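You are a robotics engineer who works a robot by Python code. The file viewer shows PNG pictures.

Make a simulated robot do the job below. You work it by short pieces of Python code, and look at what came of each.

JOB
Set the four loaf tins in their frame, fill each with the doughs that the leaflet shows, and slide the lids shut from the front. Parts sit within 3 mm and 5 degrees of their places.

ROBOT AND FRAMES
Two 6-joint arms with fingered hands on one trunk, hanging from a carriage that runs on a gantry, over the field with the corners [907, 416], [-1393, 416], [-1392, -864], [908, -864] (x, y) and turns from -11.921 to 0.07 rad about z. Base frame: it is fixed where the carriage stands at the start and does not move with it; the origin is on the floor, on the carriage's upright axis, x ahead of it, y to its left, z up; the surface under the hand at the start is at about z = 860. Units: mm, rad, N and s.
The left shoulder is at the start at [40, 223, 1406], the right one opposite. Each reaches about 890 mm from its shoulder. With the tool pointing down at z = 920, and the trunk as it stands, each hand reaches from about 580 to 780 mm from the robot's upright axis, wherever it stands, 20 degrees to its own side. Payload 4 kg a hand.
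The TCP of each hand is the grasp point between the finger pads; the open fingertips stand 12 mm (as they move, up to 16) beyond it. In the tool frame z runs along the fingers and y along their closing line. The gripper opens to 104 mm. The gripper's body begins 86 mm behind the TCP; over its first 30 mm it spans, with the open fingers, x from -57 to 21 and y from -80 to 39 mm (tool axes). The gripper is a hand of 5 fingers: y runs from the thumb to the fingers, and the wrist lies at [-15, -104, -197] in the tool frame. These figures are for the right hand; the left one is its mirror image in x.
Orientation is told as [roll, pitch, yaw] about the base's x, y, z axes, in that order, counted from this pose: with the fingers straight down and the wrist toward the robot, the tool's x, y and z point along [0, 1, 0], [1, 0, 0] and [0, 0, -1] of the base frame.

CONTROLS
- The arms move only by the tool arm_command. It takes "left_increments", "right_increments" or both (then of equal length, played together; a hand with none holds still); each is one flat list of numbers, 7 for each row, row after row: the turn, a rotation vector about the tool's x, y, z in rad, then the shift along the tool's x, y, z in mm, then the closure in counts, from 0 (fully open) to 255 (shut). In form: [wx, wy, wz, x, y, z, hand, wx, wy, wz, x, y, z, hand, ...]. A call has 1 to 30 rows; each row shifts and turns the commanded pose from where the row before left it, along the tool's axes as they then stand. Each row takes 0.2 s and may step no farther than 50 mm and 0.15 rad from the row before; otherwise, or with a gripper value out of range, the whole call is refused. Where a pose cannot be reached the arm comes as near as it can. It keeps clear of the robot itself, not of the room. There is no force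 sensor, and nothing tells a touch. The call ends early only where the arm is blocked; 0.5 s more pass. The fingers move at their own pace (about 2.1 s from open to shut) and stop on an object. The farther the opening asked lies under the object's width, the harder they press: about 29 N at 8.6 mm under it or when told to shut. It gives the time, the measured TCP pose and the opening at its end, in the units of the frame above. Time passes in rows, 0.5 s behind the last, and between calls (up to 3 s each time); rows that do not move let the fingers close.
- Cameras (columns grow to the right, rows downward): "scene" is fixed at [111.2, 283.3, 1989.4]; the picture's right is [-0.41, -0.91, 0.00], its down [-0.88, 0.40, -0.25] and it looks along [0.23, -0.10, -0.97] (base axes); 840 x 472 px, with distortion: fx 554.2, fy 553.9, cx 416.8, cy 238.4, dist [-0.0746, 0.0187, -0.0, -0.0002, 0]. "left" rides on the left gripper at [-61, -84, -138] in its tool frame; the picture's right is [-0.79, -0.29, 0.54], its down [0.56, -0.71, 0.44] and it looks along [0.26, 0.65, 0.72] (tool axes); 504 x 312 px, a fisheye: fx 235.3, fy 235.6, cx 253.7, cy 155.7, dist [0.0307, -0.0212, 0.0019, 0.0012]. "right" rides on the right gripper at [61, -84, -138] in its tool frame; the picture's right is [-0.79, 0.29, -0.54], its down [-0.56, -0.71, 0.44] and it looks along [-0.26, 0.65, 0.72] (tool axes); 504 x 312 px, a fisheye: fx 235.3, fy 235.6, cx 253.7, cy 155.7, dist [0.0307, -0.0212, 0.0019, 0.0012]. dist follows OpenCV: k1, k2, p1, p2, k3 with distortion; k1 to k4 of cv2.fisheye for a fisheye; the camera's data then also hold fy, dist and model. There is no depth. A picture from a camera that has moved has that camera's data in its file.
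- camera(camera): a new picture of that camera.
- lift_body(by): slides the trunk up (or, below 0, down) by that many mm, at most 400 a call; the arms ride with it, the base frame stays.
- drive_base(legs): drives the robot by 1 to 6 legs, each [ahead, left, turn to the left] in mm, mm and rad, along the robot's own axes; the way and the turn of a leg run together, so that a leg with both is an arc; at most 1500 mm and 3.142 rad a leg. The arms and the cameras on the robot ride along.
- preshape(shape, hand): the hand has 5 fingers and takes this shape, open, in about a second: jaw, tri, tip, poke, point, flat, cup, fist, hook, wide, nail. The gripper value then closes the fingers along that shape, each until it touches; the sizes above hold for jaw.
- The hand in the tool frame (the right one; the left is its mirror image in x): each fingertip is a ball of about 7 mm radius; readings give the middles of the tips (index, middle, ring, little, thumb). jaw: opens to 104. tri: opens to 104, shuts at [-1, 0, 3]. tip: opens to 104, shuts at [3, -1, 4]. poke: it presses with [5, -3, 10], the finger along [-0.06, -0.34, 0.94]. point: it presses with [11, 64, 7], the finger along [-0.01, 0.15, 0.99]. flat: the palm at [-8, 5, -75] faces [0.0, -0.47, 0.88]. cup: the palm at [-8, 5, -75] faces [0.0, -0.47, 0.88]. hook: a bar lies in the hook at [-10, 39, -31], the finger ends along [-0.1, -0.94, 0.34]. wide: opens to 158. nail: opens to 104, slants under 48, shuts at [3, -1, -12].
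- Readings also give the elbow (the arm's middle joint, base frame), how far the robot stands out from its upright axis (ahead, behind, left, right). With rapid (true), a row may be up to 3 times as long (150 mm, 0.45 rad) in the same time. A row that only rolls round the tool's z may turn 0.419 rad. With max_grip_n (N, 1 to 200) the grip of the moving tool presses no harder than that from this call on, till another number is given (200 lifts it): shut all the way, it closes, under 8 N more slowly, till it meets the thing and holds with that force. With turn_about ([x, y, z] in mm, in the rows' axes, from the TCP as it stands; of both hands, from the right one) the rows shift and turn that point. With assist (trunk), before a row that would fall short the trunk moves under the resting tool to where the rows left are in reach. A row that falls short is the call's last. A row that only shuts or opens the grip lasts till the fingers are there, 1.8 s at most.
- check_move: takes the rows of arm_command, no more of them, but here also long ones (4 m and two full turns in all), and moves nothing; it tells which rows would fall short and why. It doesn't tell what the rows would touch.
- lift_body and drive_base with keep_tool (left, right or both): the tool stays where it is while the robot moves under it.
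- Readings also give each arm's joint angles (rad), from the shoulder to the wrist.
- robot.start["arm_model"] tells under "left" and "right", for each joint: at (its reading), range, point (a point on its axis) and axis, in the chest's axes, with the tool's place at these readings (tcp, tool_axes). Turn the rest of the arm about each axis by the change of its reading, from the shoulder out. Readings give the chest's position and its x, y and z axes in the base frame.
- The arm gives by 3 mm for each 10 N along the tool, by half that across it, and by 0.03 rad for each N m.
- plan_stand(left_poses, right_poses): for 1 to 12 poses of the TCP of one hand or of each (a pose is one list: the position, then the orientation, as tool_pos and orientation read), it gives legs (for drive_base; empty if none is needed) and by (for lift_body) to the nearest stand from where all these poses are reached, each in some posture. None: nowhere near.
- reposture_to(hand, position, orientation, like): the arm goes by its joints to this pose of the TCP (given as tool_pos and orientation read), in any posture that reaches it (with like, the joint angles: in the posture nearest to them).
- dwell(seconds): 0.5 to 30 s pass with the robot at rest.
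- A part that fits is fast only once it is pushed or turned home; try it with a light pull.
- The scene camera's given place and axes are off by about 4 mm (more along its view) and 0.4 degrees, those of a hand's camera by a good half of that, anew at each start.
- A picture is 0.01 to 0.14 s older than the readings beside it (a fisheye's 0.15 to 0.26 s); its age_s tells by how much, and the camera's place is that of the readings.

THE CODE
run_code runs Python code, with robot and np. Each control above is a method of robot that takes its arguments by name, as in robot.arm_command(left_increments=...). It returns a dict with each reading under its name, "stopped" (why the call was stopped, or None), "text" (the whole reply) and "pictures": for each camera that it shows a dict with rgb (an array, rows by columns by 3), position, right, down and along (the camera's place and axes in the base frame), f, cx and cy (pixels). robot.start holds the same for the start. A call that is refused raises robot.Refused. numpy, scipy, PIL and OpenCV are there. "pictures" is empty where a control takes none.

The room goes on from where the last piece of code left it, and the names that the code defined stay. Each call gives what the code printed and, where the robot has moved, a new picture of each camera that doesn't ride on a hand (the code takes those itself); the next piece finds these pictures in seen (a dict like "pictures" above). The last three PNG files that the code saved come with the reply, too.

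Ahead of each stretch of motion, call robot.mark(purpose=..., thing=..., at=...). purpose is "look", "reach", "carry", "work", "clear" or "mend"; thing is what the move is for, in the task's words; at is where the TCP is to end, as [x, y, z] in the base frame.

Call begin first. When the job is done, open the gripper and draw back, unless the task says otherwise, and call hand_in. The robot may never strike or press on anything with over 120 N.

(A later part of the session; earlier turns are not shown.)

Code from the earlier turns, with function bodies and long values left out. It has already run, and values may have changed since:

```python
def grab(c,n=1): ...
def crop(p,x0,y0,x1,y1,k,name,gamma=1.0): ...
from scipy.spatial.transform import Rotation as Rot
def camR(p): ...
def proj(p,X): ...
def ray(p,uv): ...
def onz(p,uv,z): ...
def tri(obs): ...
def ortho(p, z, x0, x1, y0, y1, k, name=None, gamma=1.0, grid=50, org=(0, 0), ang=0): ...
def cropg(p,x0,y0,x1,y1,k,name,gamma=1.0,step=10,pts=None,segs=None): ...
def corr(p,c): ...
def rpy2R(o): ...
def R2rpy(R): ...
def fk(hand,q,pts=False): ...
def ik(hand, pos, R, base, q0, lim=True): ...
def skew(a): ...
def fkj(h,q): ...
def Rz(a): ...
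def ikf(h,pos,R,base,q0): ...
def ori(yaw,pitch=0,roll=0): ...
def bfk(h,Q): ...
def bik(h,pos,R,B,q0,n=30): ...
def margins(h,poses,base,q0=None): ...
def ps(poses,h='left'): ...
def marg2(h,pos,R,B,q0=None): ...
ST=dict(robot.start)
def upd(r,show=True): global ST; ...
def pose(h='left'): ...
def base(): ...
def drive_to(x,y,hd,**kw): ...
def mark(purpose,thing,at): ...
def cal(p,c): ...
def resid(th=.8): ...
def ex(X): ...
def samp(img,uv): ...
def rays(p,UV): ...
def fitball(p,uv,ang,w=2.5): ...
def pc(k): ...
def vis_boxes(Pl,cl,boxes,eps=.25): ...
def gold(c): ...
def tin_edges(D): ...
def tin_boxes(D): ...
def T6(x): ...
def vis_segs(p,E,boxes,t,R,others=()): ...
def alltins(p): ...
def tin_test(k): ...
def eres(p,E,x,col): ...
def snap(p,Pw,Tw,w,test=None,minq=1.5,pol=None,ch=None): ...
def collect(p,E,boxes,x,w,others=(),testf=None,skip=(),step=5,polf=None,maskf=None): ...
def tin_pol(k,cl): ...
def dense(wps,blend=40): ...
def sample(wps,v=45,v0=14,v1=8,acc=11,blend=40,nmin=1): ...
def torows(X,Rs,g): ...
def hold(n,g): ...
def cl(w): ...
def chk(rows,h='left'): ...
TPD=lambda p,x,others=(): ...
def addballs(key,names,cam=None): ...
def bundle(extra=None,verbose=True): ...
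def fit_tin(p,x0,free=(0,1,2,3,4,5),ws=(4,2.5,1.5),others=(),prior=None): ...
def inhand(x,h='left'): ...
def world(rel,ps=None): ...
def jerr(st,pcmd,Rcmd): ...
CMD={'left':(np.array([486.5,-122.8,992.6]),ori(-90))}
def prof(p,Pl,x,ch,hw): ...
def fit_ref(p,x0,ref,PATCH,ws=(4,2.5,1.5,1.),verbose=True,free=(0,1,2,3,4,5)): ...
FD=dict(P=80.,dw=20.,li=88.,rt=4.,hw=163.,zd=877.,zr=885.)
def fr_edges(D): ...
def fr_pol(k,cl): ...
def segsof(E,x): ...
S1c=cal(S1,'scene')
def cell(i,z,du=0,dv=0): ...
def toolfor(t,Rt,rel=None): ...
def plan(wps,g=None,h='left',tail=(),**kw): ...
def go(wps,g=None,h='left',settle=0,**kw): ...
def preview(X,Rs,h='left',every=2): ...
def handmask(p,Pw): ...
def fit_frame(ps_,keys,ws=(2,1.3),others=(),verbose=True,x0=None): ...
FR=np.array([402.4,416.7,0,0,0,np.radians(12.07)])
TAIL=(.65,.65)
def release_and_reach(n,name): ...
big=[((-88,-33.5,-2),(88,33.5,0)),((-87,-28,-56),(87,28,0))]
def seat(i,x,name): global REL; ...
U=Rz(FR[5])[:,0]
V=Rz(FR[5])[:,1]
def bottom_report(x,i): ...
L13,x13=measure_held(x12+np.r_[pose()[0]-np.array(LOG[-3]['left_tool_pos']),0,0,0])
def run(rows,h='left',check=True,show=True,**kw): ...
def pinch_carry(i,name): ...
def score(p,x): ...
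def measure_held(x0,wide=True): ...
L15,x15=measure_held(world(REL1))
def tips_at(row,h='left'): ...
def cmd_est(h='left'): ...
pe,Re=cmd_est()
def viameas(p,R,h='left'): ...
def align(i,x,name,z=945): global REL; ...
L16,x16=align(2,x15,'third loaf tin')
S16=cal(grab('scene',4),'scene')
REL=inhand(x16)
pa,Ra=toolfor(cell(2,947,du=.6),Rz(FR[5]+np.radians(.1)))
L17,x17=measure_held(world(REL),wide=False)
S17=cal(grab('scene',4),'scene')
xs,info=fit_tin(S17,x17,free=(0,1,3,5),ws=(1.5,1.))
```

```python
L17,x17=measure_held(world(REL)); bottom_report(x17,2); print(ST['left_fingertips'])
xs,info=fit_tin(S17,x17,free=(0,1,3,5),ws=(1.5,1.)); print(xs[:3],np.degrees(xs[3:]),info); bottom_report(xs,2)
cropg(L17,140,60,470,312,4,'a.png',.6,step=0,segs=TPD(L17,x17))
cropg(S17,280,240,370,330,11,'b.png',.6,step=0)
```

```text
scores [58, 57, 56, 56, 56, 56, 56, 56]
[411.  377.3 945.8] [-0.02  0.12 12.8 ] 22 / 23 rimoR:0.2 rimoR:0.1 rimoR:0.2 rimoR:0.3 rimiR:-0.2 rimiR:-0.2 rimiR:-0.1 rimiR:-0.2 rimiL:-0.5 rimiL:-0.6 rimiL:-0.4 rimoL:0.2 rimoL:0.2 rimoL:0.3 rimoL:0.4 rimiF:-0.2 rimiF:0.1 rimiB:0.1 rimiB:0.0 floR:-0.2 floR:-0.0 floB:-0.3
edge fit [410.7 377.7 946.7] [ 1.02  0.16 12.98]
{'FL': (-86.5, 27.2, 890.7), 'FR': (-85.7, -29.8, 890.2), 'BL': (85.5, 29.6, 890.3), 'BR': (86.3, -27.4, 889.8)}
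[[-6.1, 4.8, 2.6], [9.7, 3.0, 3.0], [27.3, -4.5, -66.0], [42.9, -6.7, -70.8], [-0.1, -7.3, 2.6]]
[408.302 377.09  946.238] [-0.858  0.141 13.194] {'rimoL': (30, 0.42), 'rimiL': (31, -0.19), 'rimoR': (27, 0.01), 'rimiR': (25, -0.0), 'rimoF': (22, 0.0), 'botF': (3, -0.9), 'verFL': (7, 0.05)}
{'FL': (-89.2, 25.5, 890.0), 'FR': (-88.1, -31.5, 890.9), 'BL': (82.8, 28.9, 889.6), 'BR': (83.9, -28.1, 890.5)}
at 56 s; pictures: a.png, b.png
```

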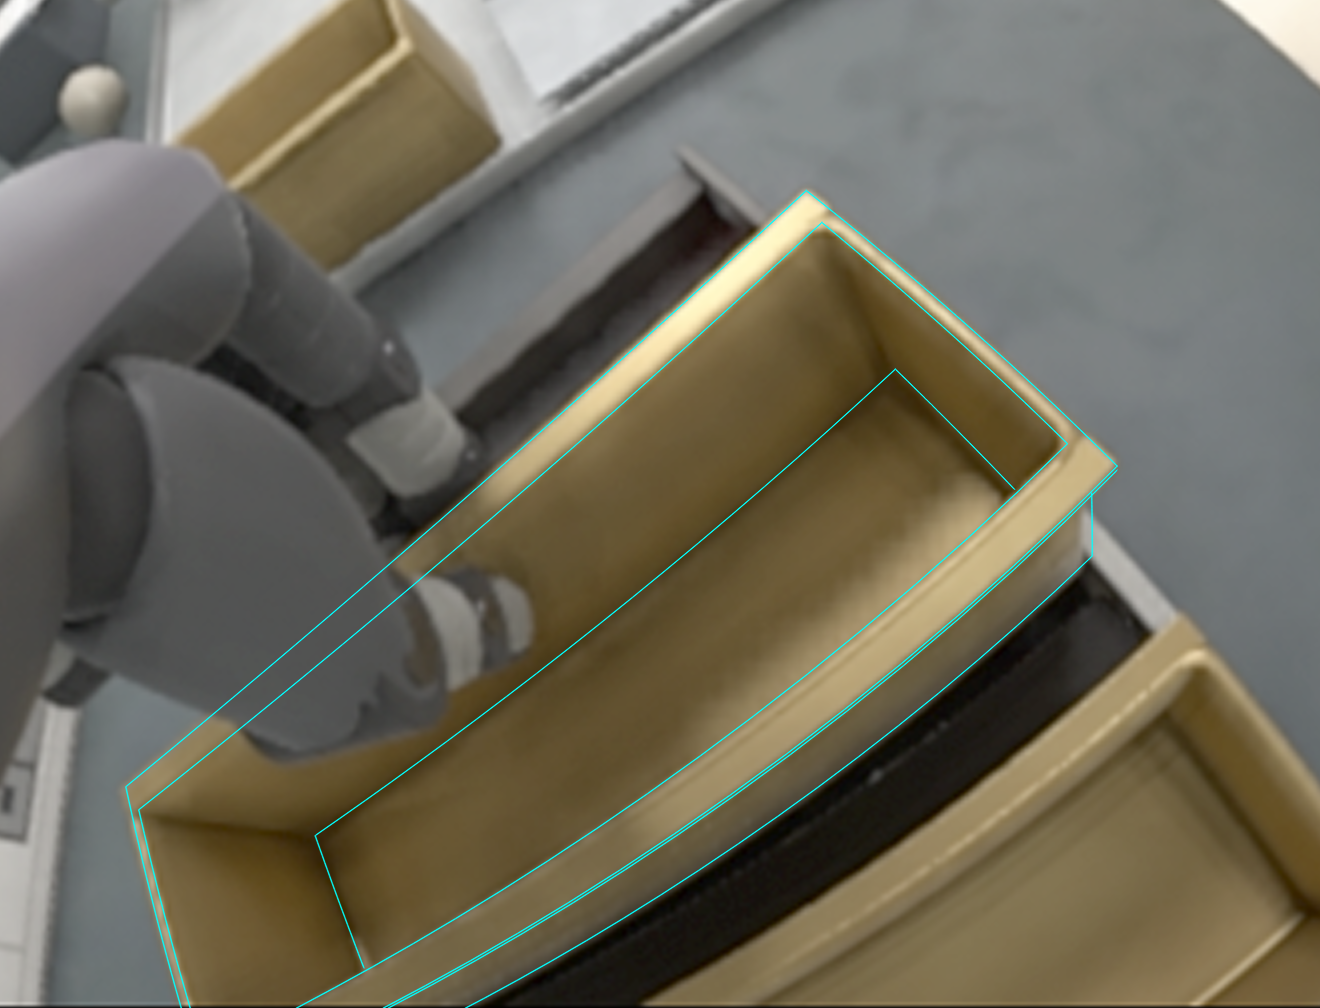

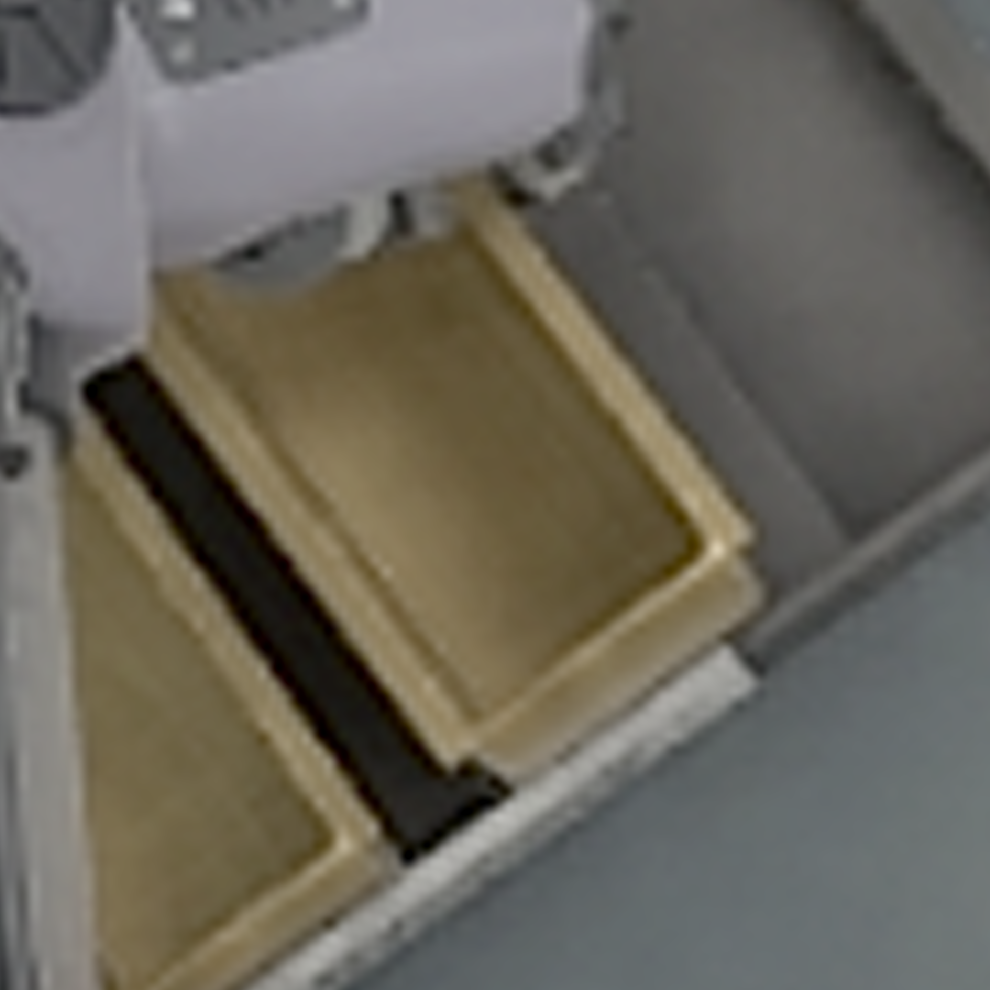

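```python
REL=inhand(x17); pa,Ra=toolfor(cell(2,949.5,du=1.4,dv=.4),Rz(FR[5]+np.radians(.1))); mark('mend','third loaf tin',pa-[0,0,25])
pc_,Rc=viameas(pa,Ra)
go([(CMD['left'][0]+[0,0,3],CMD['left'][1],1),(pc_,Rc)],255,v=4,v0=5,v1=4,settle=1)
L18,x18=measure_held(world(REL)); bottom_report(x18,2)
S18=cal(grab('scene',4),'scene')
xs,info=fit_tin(S18,x18,free=(0,1,3,5),ws=(1.5,1.)); print(xs[:3],np.degrees(xs[3:]),info); bottom_report(xs,2)
```

```text
t 57.1 L [419.4, 351.3, 937.7] [  2.75  -0.92 -85.54] w 0.1 q [-0.037  0.998  1.447  1.644 -1.239 -1.384]
   rows 4 meas-cmd [1.3 0.4 0.5] [ 0.01 -0.08  0.09]
scores [65, 65, 65, 64, 64, 64, 64, 64]
[409.9 377.7 950.1] [-1.93 -2.82 12.53] 23 / 23 rimoR:0.3 rimoR:0.0 rimoR:0.2 rimoR:0.4 rimiR:-0.1 rimiR:-0.2 rimiR:-0.2 rimiR:-0.3 rimiL:-0.4 rimiL:-0.4 rimiL:-0.3 rimoL:0.0 rimoL:0.3 rimoL:0.4 rimoL:0.4 rimiF:-0.1 rimiF:0.1 rimiB:0.2 rimiB:-0.0 floR:-0.0 floR:-0.1 floF:-0.3 floB:-0.2
edge fit [410.1 378.1 950.8] [-0.91 -2.45 12.46]
{'FL': (-84.2, 26.4, 889.9), 'FR': (-83.9, -30.6, 891.3), 'BL': (87.6, 27.7, 897.8), 'BR': (87.9, -29.3, 899.2)}
[408.621 378.993 950.433] [-5.078 -2.636 12.949] {'rimoL': (32, 0.42), 'rimiL': (32, -0.08), 'rimuR': (27, -0.03), 'rimoF': (22, 0.03), 'botF': (2, -0.22), 'verFL': (13, -0.06)}
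{'FL': (-85.4, 23.5, 888.2), 'FR': (-84.7, -33.3, 893.3), 'BL': (86.4, 26.1, 896.1), 'BR': (87.1, -30.7, 901.2)}
at 57 s; pictures: scene
```

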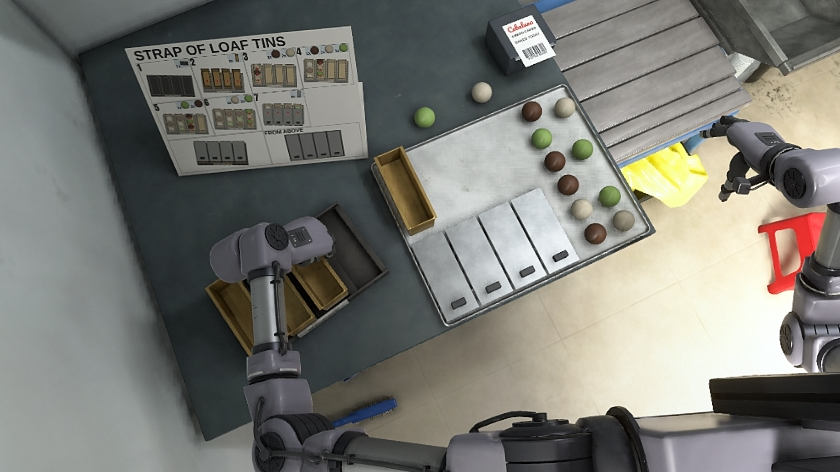

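```python
REL=inhand(x18); pa,Ra=toolfor(cell(2,946.5,du=1.0,dv=.4),Rz(FR[5]+np.radians(.05))); mark('mend','third loaf tin',pa-[0,0,22])
go([viameas(pa,Ra)],255,v=5,v0=5,v1=4,settle=1)
L19,x19=measure_held(world(REL)); bottom_report(x19,2)
def corners(x,i):
    t,R=T6(x); d=np.array([R@[a,b,-56]+t-cell(i,0) for a,b in((-86,28.5),(-86,-28.5),(86,28.5),(86,-28.5))]); return np.c_[d@U,d@V,d[:,2]]
def inside(x,i):
    c=corners(x,i); return c[:,0].min()>-85.9 and c[:,0].max()<87.9 and c[:,1].min()>-29.3 and c[:,1].max()<30
def lower(i,x):
    c=corners(x,i); d=(.9-c[:,0].mean())*U+(.4-c[:,1].mean())*V; dz=x[2]-923.8; p,R=CMD['left']; z0=pose()[0][2]
    go([(p+d*.8-[0,0,2],R,1),(p+d*.8-[0,0,dz],R)],255,v=6,v0=5,v1=3,settle=1)
    L,xx=measure_held(x-[0,0,z0-pose()[0][2],0,0,0]); bottom_report(xx,i); return L,xx
if inside(x19,2): L20,x20=lower(2,x19)
```

```text
t 58.3 L [418.4, 352.5, 933.5] [ -0.17   0.34 -85.83] w 0.1 q [ 0.037  0.948  1.388  1.578 -1.34  -1.372]
   rows 5 meas-cmd [-0.5  0.7  1.1] [0.23 0.05 0.12]
scores [63, 63, 62, 62, 62, 62, 62, 61]
[411.7 379.9 946.2] [-0.38  0.12 12.86] 23 / 23 rimoR:0.3 rimoR:0.1 rimoR:0.3 rimoR:0.2 rimiR:-0.2 rimiR:-0.3 rimiR:-0.3 rimiR:-0.3 rimiL:-0.5 rimiL:-0.4 rimiL:-0.1 rimoL:0.1 rimoL:0.1 rimoL:0.3 rimoL:0.4 rimiF:-0.1 rimiF:0.1 rimiB:0.2 rimiB:-0.0 floR:-0.1 floR:0.0 floF:-0.4 floB:-0.2
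edge fit [412.  380.3 947. ] [ 0.74  0.53 12.77]
{'FL': (-85.1, 29.3, 891.2), 'FR': (-84.4, -27.7, 891.0), 'BL': (86.9, 31.5, 890.2), 'BR': (87.6, -25.5, 890.0)}
at 58 s; pictures: scene
```

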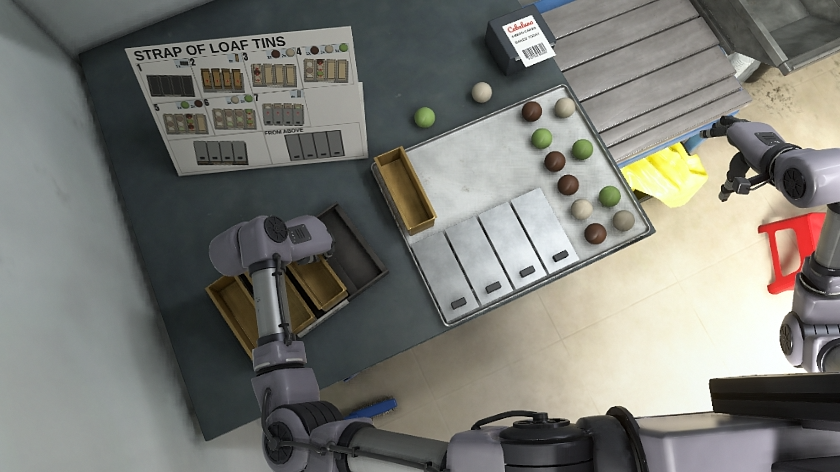

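```python
def lower(i,x,k=.85):
    c=corners(x,i); d=(.9-c[:,0].mean())*U+(.4-c[:,1].mean())*V; dz=x[2]-923.8; p,R=CMD['left']; z0=pose()[0][2]
    Rd=Rz(k*(FR[5]+np.radians(.08)-x[5])); piv=x[:3]+(p-pose()[0]); p2=piv+Rd@(p-piv)+k*d; R2=Rd@R
    r1,X,Rs=plan([(p2-[0,0,3.5],R2)],255,v=3,v0=5,v1=6)
    r2=torows(*sample([(X[-1],R2),(p2-[0,0,dz],R2)],v=6,v0=6,v1=3),255)
    run(r1+r2+hold(1,255))
    L,xx=measure_held(x-[0,0,z0-pose()[0][2],0,0,0]); bottom_report(xx,i); return L,xx
mark('carry','third loaf tin',pose()[0]-[0,0,22])
L20,x20=lower(2,x19)
```

```text
t 60.1 L [419.4, 351.4, 909.4] [ -0.06   0.23 -86.29] w 0.1 q [ 0.072  0.887  1.319  1.525 -1.358 -1.428]
   rows 7 meas-cmd [ 0.8  0.9 -0.2] [ 0.12 -0.08  0.23]
scores [72, 72, 72, 72, 72, 72, 72, 72]
[411.9 379.  923.7] [ 0.46  0.17 12.36] 23 / 23 rimoR:0.2 rimoR:-0.0 rimoR:0.3 rimoR:0.2 rimiR:-0.1 rimiR:-0.1 rimiR:-0.2 rimiR:-0.2 rimiL:-0.4 rimiL:-0.4 rimiL:-0.3 rimoL:0.0 rimoL:0.4 rimoL:0.6 rimoL:0.6 rimiF:-0.1 rimiF:0.1 rimiB:0.1 rimiB:-0.0 floR:-0.1 floR:0.1 floF:-0.4 floB:-0.0
edge fit [411.7 379.2 923.7] [-0.09 -0.08 12.63]
{'FL': (-84.9, 28.8, 867.8), 'FR': (-84.5, -28.2, 867.7), 'BL': (87.1, 30.1, 867.7), 'BR': (87.5, -26.9, 867.5)}
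at 60 s; pictures: scene
```

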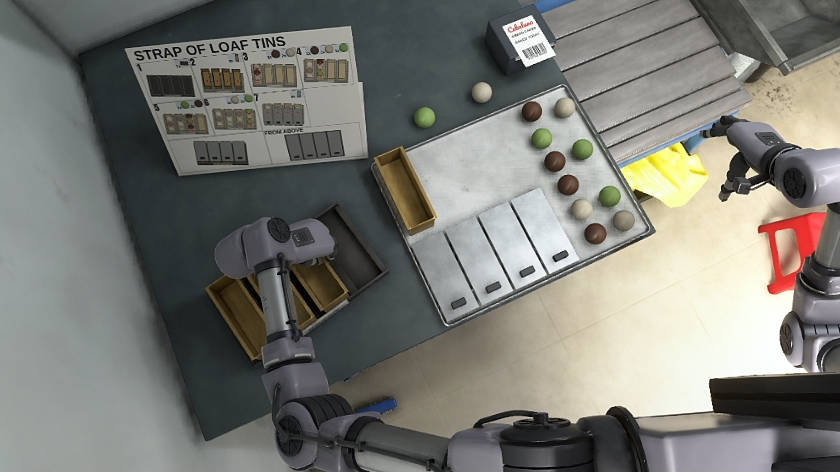

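```python
L21,x21=release_and_reach('A','fourth loaf tin')
S21=cal(grab('scene',3),'scene')
def report_tins(S,n):
    for i in range(n):
        xt,info=fit_tin(S,np.r_[cell(i,924.),0,0,FR[5]],free=(0,1,5),ws=(1.5,1.),others=[T6(np.r_[cell(j,924.),0,0,FR[5]])+(big,) for j in range(n) if j!=i]); d=xt[:3]-cell(i,924.); print(i,round(d@U,1),round(d@V,1),np.degrees(xt[5]).round(2))
report_tins(S21,3)
assert abs(inhand(x21)[0][1]+27.2)<5
REL1=(np.array([-2.2,-29.8,-11.3]),ori(-90).T@Rot.from_euler('xyz',[-1.8,0,3.6],degrees=True).as_matrix())
p,R=CMD['left']; ph,Rh=toolfor(cell(3,960),Rz(FR[5]),REL1)
rows,X,Rs=plan([(p+[0,0,62],R,20),(ph+[0,0,20],Rh,20),(ph,Rh)],255,v=36,v0=8,tail=TAIL)
ok,t=chk(rows); assert ok,t
mark('reach','fourth loaf tin',p); run(hold(1,255),check=False)
mark('carry','fourth loaf tin',ph); run(rows+hold(1,255),check=False); print(ST['left_fingertips'])
L22,x22=measure_held(world(REL1)); bottom_report(x22,3)
cropg(L22,140,0,504,312,4,'a.png',.6,step=0,segs=TPD(L22,x22))
```

```text
t 61.8 L [418.4, 352.4, 909.0] [ -0.17   0.34 -86.29] w 25.6 q [ 0.072  0.883  1.316  1.522 -1.358 -1.429]
   rows 1 meas-cmd [-0.2  1.9 -0.6] [0.23 0.05 0.23]
t 65.1 L [487.9, 110.8, 907.8] [  0.11   0.11 -90.01] w 25.6 q [ 0.485  0.314  1.197  0.901 -1.52  -1.288]
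   rows 15 meas-cmd [0.9 0.3 0.3] [ 0.11 -0.11 -0.01]
[485.6 136.3 920.4] [ 0.37 -0.12 -0.06] 23 / 23 rimoR:0.2 rimoR:0.1 rimoR:0.4 rimoR:0.1 rimiR:-0.3 rimiR:-0.4 rimiR:-0.4 rimiR:-0.2 rimiL:0.0 rimiL:0.1 rimiL:-0.1 rimoL:-0.4 rimoL:0.2 rimoL:0.1 rimoL:0.1 rimiF:0.0 rimiF:-0.0 rimiB:0.2 rimiB:-0.0 floR:-0.1 floR:0.2 floF:-0.1 floB:-0.1
tin in hand frame [ -2.301 -25.511 -12.512]
0 1.1 0.6 12.4
1 -0.7 1.3 12.19
2 0.4 0.9 12.25
t 66.6 L [486.5, 111.1, 908.2] [  0.11   0.11 -90.13] w 0.2 q [ 0.485  0.314  1.197  0.901 -1.52  -1.288]
   rows 1 meas-cmd [-0.5  0.6  0.7] [ 0.11 -0.11 -0.13]
t 69.6 L [434.3, 270.0, 948.9] [ -0.23   1.66 -81.7 ] w 0.2 q [ 0.099  0.798  1.573  1.339 -1.37  -1.077]
   rows 13 meas-cmd [ 0.4 -1.1  1.1] [-0.15  0.1  -0.17]
[[-5.5, 3.6, 3.9], [10.4, 4.8, 3.2], [27.1, -4.0, -65.8], [42.3, -7.2, -70.6], [0.4, -8.5, 1.6]]
scores [51, 51, 51, 51, 51, 51, 51, 50]
[427.8 296.2 962.9] [ 1.47 -0.74 10.98] 23 / 23 rimoR:-0.1 rimoR:-0.2 rimoR:0.2 rimoR:0.3 rimiR:0.1 rimiR:-0.1 rimiR:0.0 rimiR:-0.3 rimiL:-0.2 rimiL:-0.1 rimiL:0.1 rimoL:0.3 rimoL:0.0 rimoL:0.0 rimoL:-0.0 rimiF:-0.1 rimiF:0.1 rimiB:0.0 rimiB:0.1 floR:-0.1 floR:0.2 floF:-0.3 floB:-0.2
edge fit [427.7 296.4 964.1] [ 3.28 -0.3  10.91]
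{'FL': (-85.3, 28.9, 907.9), 'FR': (-86.3, -28.0, 905.6), 'BL': (86.7, 25.5, 909.5), 'BR': (85.6, -31.4, 907.1)}
at 70 s; pictures: scene, a.png
```

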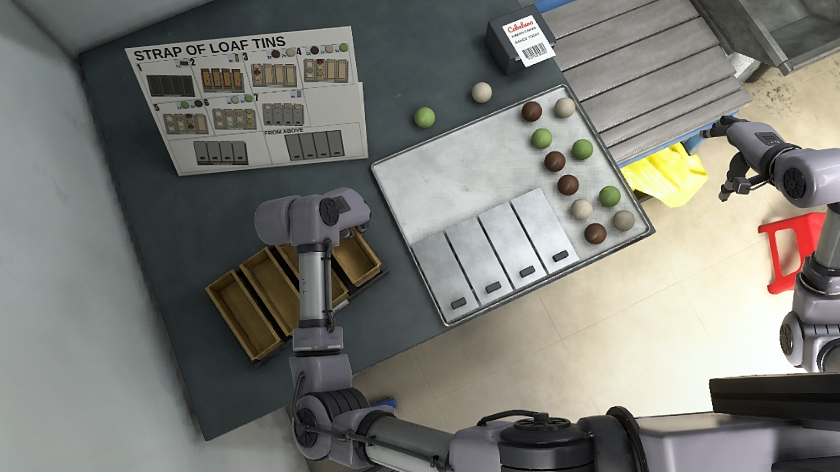

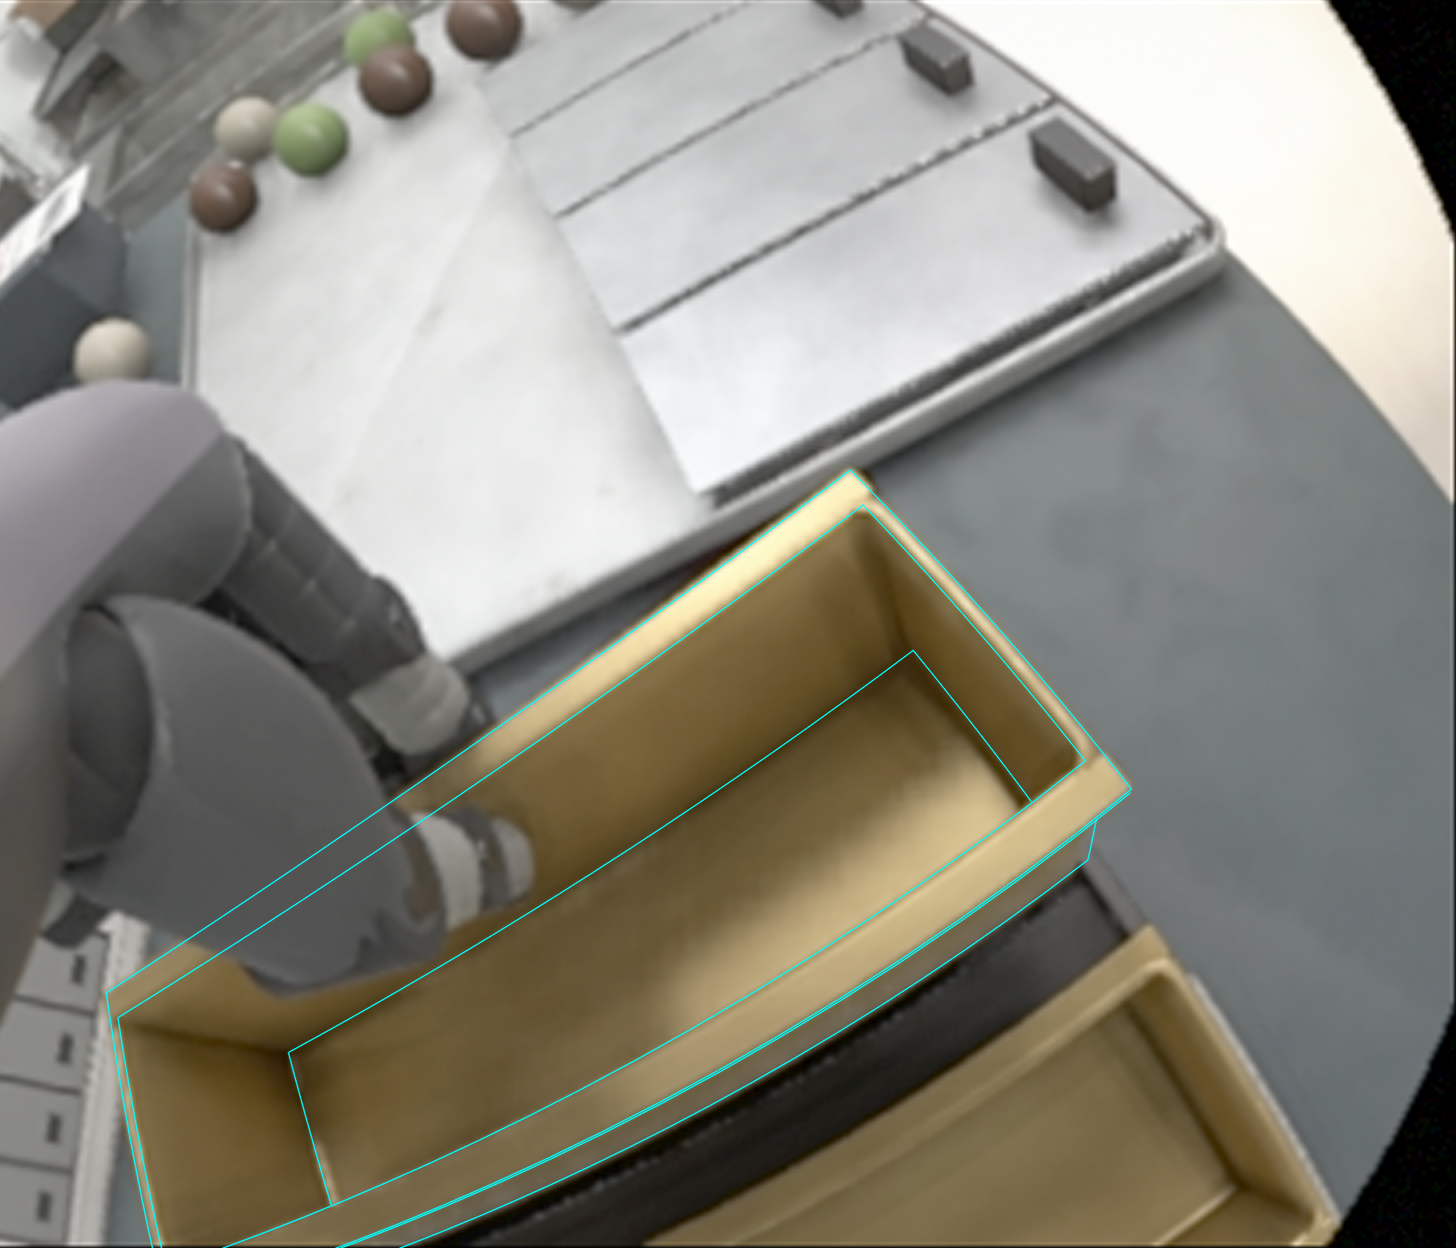

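```python
REL=inhand(x22); pa,Ra=toolfor(cell(3,949,du=.9,dv=.4),Rz(FR[5]+np.radians(.1))); mark('carry','fourth loaf tin',pa-[0,0,25])
go([viameas(pa,Ra)],255,v=8,v0=8,v1=4,settle=1)
L23,x23=measure_held(world(REL)); bottom_report(x23,3); c=corners(x23,3)
if abs(c[:,0].mean()-.9)<1.5 and abs(c[:,1].mean()-.4)<2.5 and np.ptp(c[:,2])<3.5 and abs(x23[5]-FR[5])<.02:
    L24,x24=lower(3,x23)
```

```text
t 70.8 L [435.5, 274.3, 934.2] [ -0.57  -0.46 -80.16] w 0.2 q [ 0.096  0.796  1.515  1.379 -1.33  -1.119]
   rows 4 meas-cmd [ 0.6 -0.4 -0.2] [0.14 0.06 0.16]
scores [59, 59, 59, 59, 58, 58, 58, 58]
[428.  301.8 947.6] [-0.29  0.6  12.21] 22 / 23 rimoR:-0.1 rimoR:-0.1 rimoR:0.2 rimoR:0.2 rimiR:0.0 rimiR:0.0 rimiR:0.1 rimiR:-0.2 rimiL:-0.5 rimiL:-0.5 rimiL:-0.4 rimoL:0.3 rimoL:0.1 rimoL:0.2 rimoL:0.3 rimiF:-0.1 rimiF:0.1 rimiB:0.1 rimiB:0.0 floR:-0.2 floR:-0.0 floB:-0.3
edge fit [428.3 302.1 948.3] [ 0.74  0.92 12.13]
{'FL': (-85.6, 30.4, 893.2), 'FR': (-85.5, -26.6, 893.0), 'BL': (86.4, 30.7, 890.9), 'BR': (86.5, -26.3, 890.7)}
t 72.7 L [436.8, 270.6, 914.2] [ -0.63  -0.06 -80.21] w 0.2 q [ 0.117  0.74   1.457  1.325 -1.332 -1.164]
   rows 7 meas-cmd [ 1.3 -2.8  3.9] [0.52 0.19 0.12]
scores [37, 37, 27, 26, 26, 24, 24, 24]
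[430.4 301.1 937.5] [ 8.22  3.01 11.64] 10 / 23 rimoR:0.2 rimoR:-0.5 rimiR:0.5 rimiR:-0.5 rimiR:0.1 rimoL:-0.0 rimiF:-0.0 rimiB:0.0 floR:-0.0 floR:0.0
edge fit [431.  300.9 938. ] [ 9.37  4.24 10.4 ]
{'FL': (-84.9, 38.8, 892.3), 'FR': (-86.5, -17.5, 883.6), 'BL': (86.7, 35.6, 881.4), 'BR': (85.1, -20.7, 872.7)}
at 73 s; pictures: scene
```

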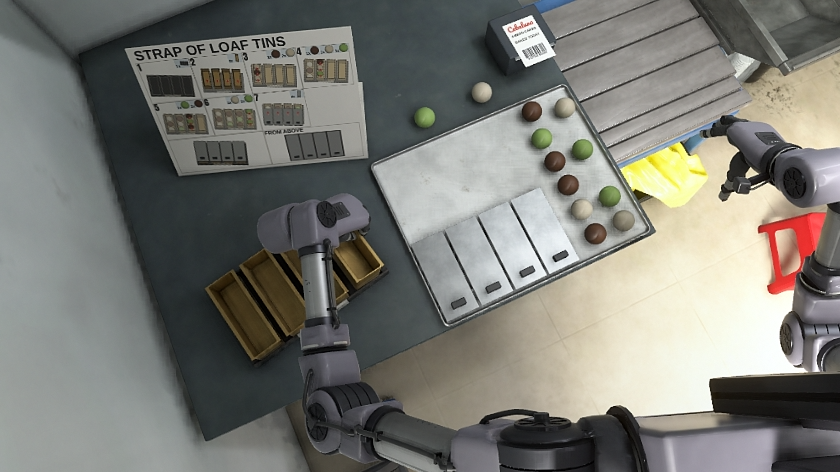

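```python
S24=cal(grab('scene',4),'scene'); print(ST['left_fingertips'])
L24,x24=measure_held(np.r_[430,296,935,np.radians([11,2,12])]); bottom_report(x24,3)
cropg(L24,140,40,470,312,4,'a.png',.6,step=10,segs=TPD(L24,x24))
cropg(S24,315,215,405,305,11,'b.png',.6,step=0,segs=TPD(S24,x24))
cropg(S24,315,215,405,305,11,'c.png',.6,step=0)
```

```text
[[-5.5, 5.1, 3.8], [9.8, 3.7, 3.5], [27.1, -4.0, -65.8], [42.3, -7.2, -70.6], [-0.6, -7.1, 2.1]]
scores [57, 56, 56, 56, 56, 56, 56, 55]
[430.  293.  931.7] [12.4  -0.41 12.12] 21 / 23 rimoR:-0.2 rimoR:-0.4 rimoR:-0.2 rimoR:0.0 rimiR:0.2 rimiR:0.4 rimiR:0.4 rimiR:-0.1 rimiL:-0.4 rimiL:-0.3 rimiL:0.9 rimoL:0.4 rimoL:-0.0 rimoL:-0.1 rimoL:0.0 rimiF:-0.1 rimiF:0.1 rimiB:0.1 rimiB:-0.1 floR:-0.2 floR:0.1
edge fit [430.  293.4 931.8] [11.77 -0.43 12.21]
{'FL': (-84.5, 32.4, 882.3), 'FR': (-84.4, -23.3, 870.4), 'BL': (87.4, 32.7, 883.6), 'BR': (87.6, -23.0, 871.7)}
at 73 s; pictures: a.png, b.png, c.png
```

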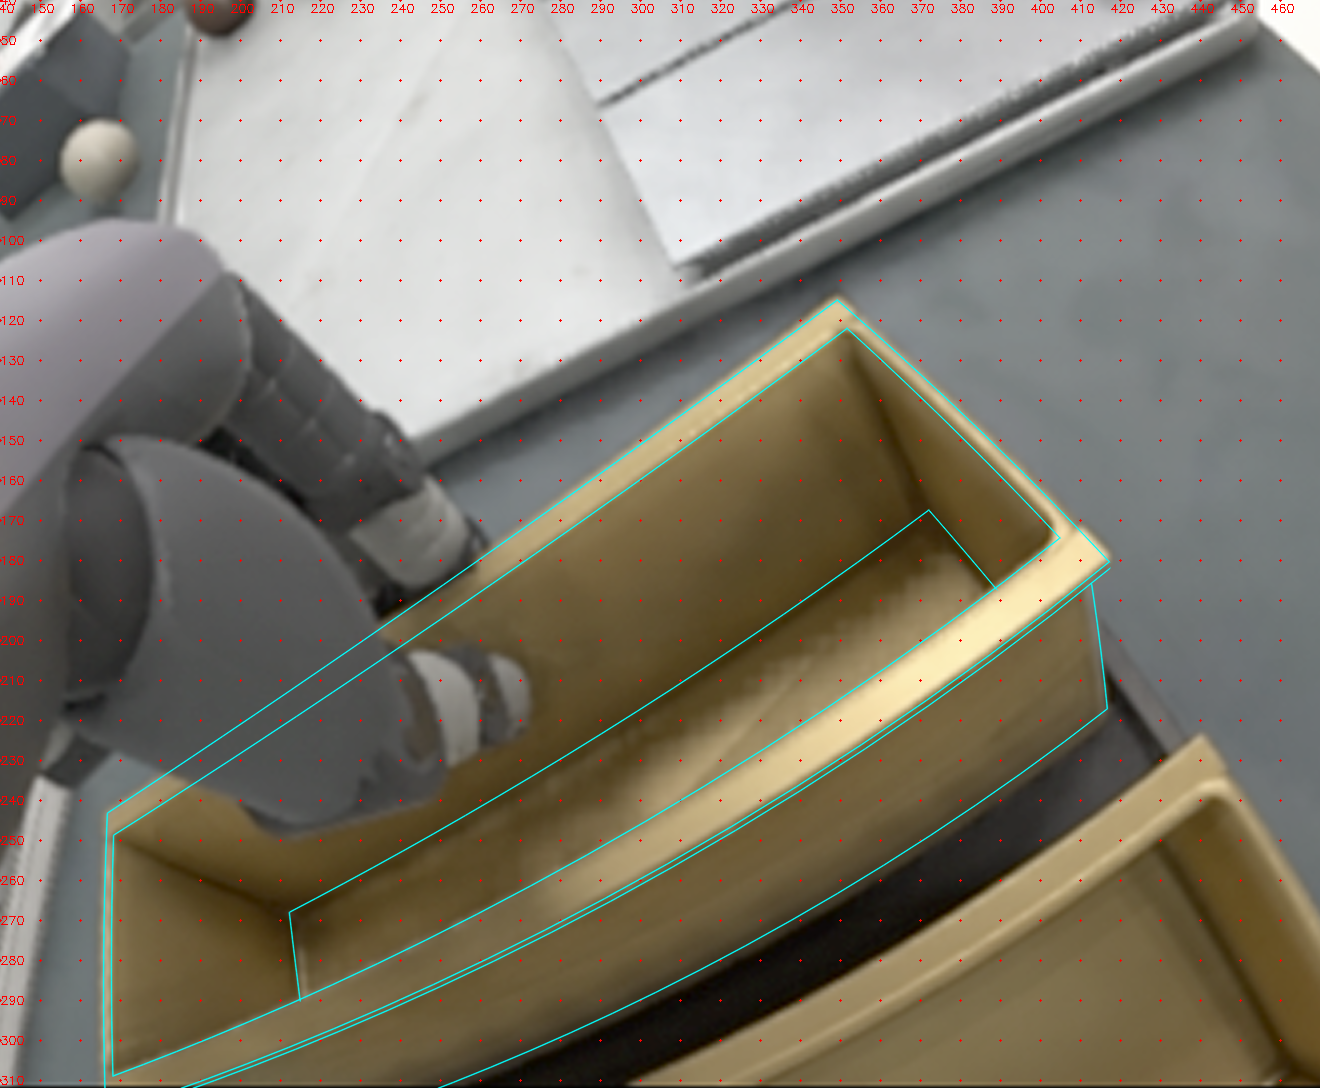

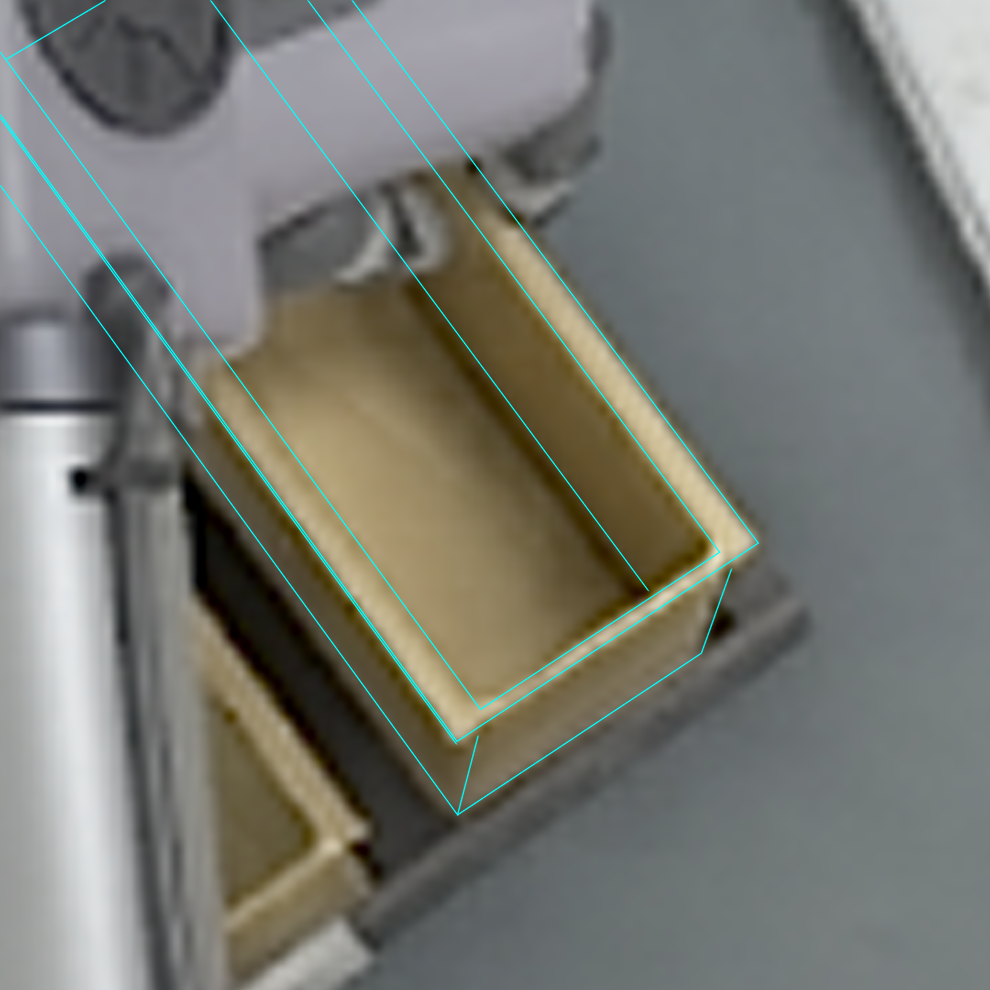

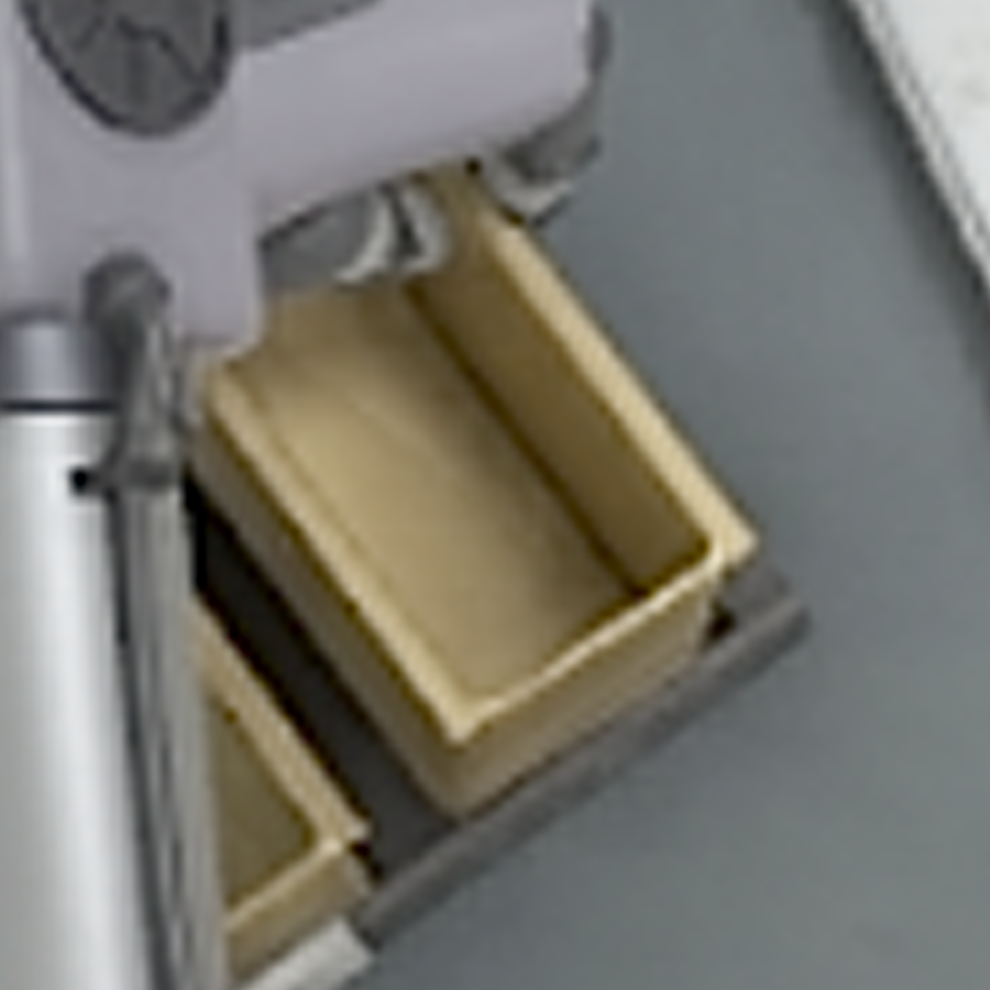

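```python
p,R=CMD['left']; REL=inhand(x24); tg=p+[0,0,21]-1.5*V
mark('mend','fourth loaf tin',tg)
go([(tg,R)],255,v=8,v0=8,v1=5,settle=1)
x0=world(REL); x0[3]-=np.radians(4)
L25,x25=measure_held(x0); bottom_report(x25,3)
cropg(L25,140,40,470,312,3,'a.png',.6,step=0,segs=TPD(L25,x25))
```

```text
t 73.6 L [435.3, 271.9, 931.8] [ -0.74  -0.23 -80.27] w 0.2 q [ 0.099  0.782  1.513  1.363 -1.332 -1.119]
   rows 4 meas-cmd [-0.5 -0.   0.5] [0.33 0.27 0.06]
scores [57, 56, 56, 56, 55, 55, 55, 55]
[427.5 297.2 946.7] [ 3.4   1.14 12.96] 22 / 23 rimoR:-0.1 rimoR:-0.2 rimoR:0.1 rimoR:0.1 rimiR:0.0 rimiR:0.1 rimiR:0.1 rimiR:-0.2 rimiL:-0.4 rimiL:-0.3 rimiL:-0.2 rimoL:0.3 rimoL:0.1 rimoL:0.2 rimoL:0.2 rimiF:-0.1 rimiF:0.1 rimiB:0.0 rimiB:0.0 floR:-0.2 floR:0.1 floB:-0.2
edge fit [427.3 297.1 946.2] [ 2.57  0.48 13.42]
{'FL': (-87.9, 27.0, 893.2), 'FR': (-86.9, -29.9, 890.2), 'BL': (84.0, 30.4, 890.8), 'BR': (85.1, -26.5, 887.8)}
at 74 s; pictures: scene, a.png
```

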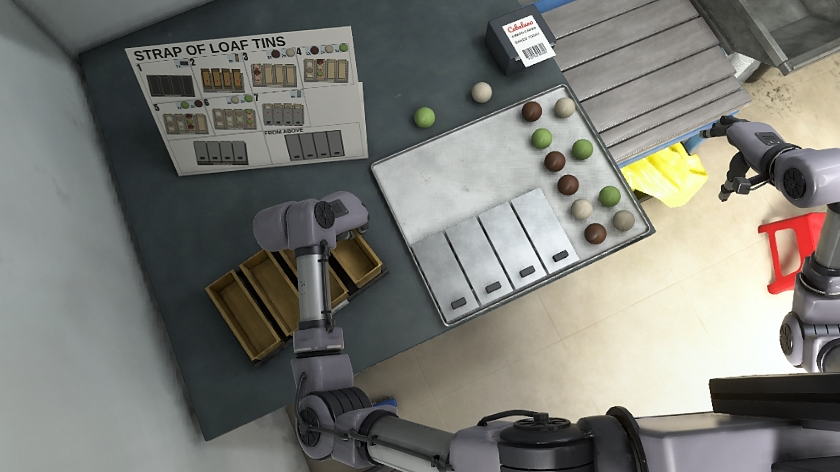

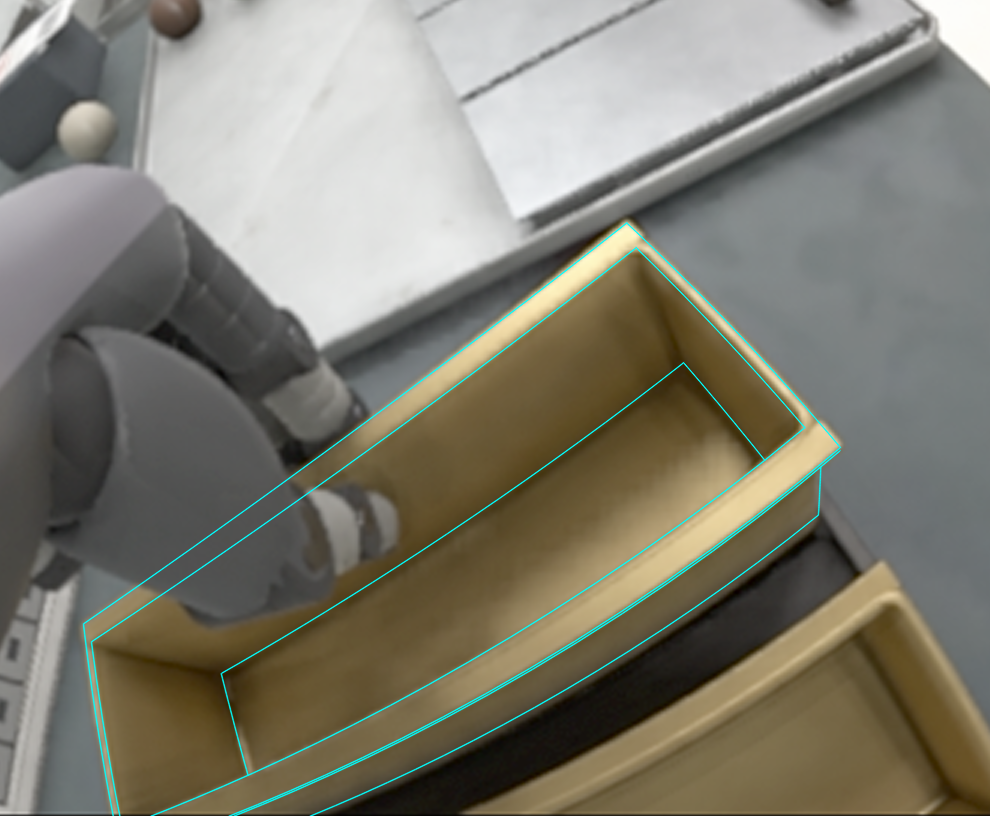

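```python
REL=inhand(x25)
def tinpose(i,zb,du,dv,roll):
    Rt=Rz(FR[5]+np.radians(.1))@Rot.from_euler('x',roll,degrees=True).as_matrix(); return toolfor(cell(i,zb,du,dv)+Rt@[0,0,56],Rt)
pa,Ra=tinpose(3,892,.8,0,3); mark('mend','fourth loaf tin',pa-[0,0,24])
go([viameas(pa,Ra)],255,v=4,v0=5,v1=4,settle=1)
L26,x26=measure_held(world(REL)); bottom_report(x26,3); c=corners(x26,3)
assert c[:,0].min()>-86.3 and c[:,0].max()<88 and c[:,1].min()>-29.6
REL=inhand(x26)
a=viameas(*tinpose(3,882.5,.8,0,3)); b=viameas(*tinpose(3,879,.8,-.9,2.5))
go([a+(1,),b],255,v=4,v0=5,v1=4,settle=1)
L27,x27=measure_held(world(REL)); bottom_report(x27,3)
```

```text
t 74.5 L [437.0, 271.2, 933.4] [  0.    -0.4  -81.19] w 0.2 q [ 0.103  0.784  1.513  1.365 -1.335 -1.138]
   rows 4 meas-cmd [ 0.  -0.7  0.6] [0.09 0.29 0.17]
scores [55, 55, 55, 55, 54, 54, 54, 54]
[429.9 297.2 949.4] [ 3.34  0.8  11.95] 22 / 23 rimoR:-0.2 rimoR:-0.2 rimoR:0.1 rimoR:0.1 rimiR:0.0 rimiR:0.1 rimiR:0.2 rimiR:-0.2 rimiL:-0.3 rimiL:-0.3 rimiL:-0.2 rimoL:0.2 rimoL:0.1 rimoL:0.1 rimoL:0.2 rimiF:-0.2 rimiF:0.2 rimiB:0.2 rimiB:-0.1 floR:-0.3 floR:0.1 floB:-0.3
edge fit [430.3 297.6 950.4] [ 4.71  1.2  11.86]
{'FL': (-84.7, 29.6, 897.6), 'FR': (-84.9, -27.2, 893.6), 'BL': (87.3, 29.1, 894.6), 'BR': (87.1, -27.7, 890.6)}
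t 75.6 L [436.2, 271.6, 921.6] [  1.43  -1.95 -81.42] w 0.2 q [ 0.086  0.775  1.491  1.384 -1.29  -1.192]
   rows 5 meas-cmd [-0.   0.7  3. ] [ 0.07 -0.06 -0.3 ]
scores [58, 58, 58, 57, 57, 57, 57, 57]
[426.6 297.6 934.1] [ 0.52 -7.22 12.25] 23 / 23 rimoR:-0.0 rimoR:-0.3 rimoR:-0.0 rimoR:0.5 rimiR:0.3 rimiR:0.2 rimiR:-0.0 rimiR:-0.2 rimiL:-0.4 rimiL:-0.2 rimiL:0.2 rimoL:0.2 rimoL:0.0 rimoL:-0.0 rimoL:-0.0 rimiF:-0.1 rimiF:0.1 rimiB:0.1 rimiB:-0.2 floR:-0.0 floR:-0.5 floF:0.1 floB:0.0
edge fit [426.4 297.7 934.1] [ 0.81 -7.41 12.47]
{'FL': (-79.7, 26.8, 868.0), 'FR': (-79.3, -30.2, 867.3), 'BL': (90.9, 27.7, 889.8), 'BR': (91.3, -29.3, 889.2)}
at 76 s; pictures: scene
```

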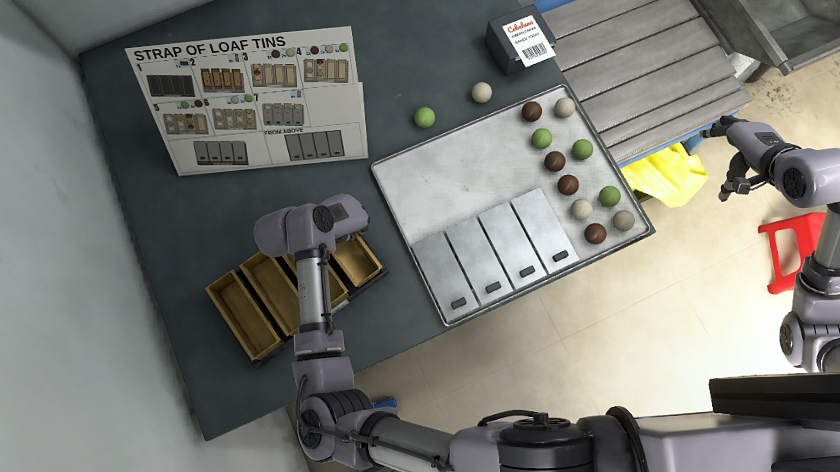

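```python
p,R=CMD['left']; pm=pose()[0]; p0=np.r_[p[:2],pm[2]]
mark('mend','fourth loaf tin',p0-[0,0,11])
go([(p0-4.8*U+.6*V+[0,0,.5],R)],255,v=3,v0=4,v1=3,settle=1)
x0=x27.copy(); x0[:3]-=3*U; x0[4]=np.radians(-4)
L28,x28=measure_held(x0); bottom_report(x28,3)
```

```text
t 76.5 L [432.9, 271.3, 922.0] [  1.38  -1.95 -81.25] w 0.2 q [ 0.066  0.787  1.515  1.393 -1.279 -1.176]
   rows 4 meas-cmd [ 1.5  0.8 -0.1] [ 0.06 -0.   -0.13]
scores [56, 56, 55, 55, 55, 54, 54, 53]
[423.  296.2 936.3] [ 0.24 -6.78 12.23] 22 / 23 rimoR:0.0 rimoR:-0.4 rimoR:-0.0 rimoR:0.4 rimiR:0.3 rimiR:0.2 rimiR:-0.0 rimiR:-0.2 rimiL:-0.7 rimiL:-0.4 rimiL:-0.1 rimoL:0.2 rimoL:0.1 rimoL:0.1 rimoL:0.1 rimiF:-0.1 rimiF:0.1 rimiB:0.1 rimiB:-0.1 floR:-0.3 floF:-0.0 floB:0.0
edge fit [422.9 296.5 936.9] [ 1.13 -6.71 12.37]
{'FL': (-84.0, 26.4, 871.3), 'FR': (-83.7, -30.6, 870.6), 'BL': (86.8, 27.1, 891.5), 'BR': (87.1, -29.9, 890.8)}
at 77 s; pictures: scene
```

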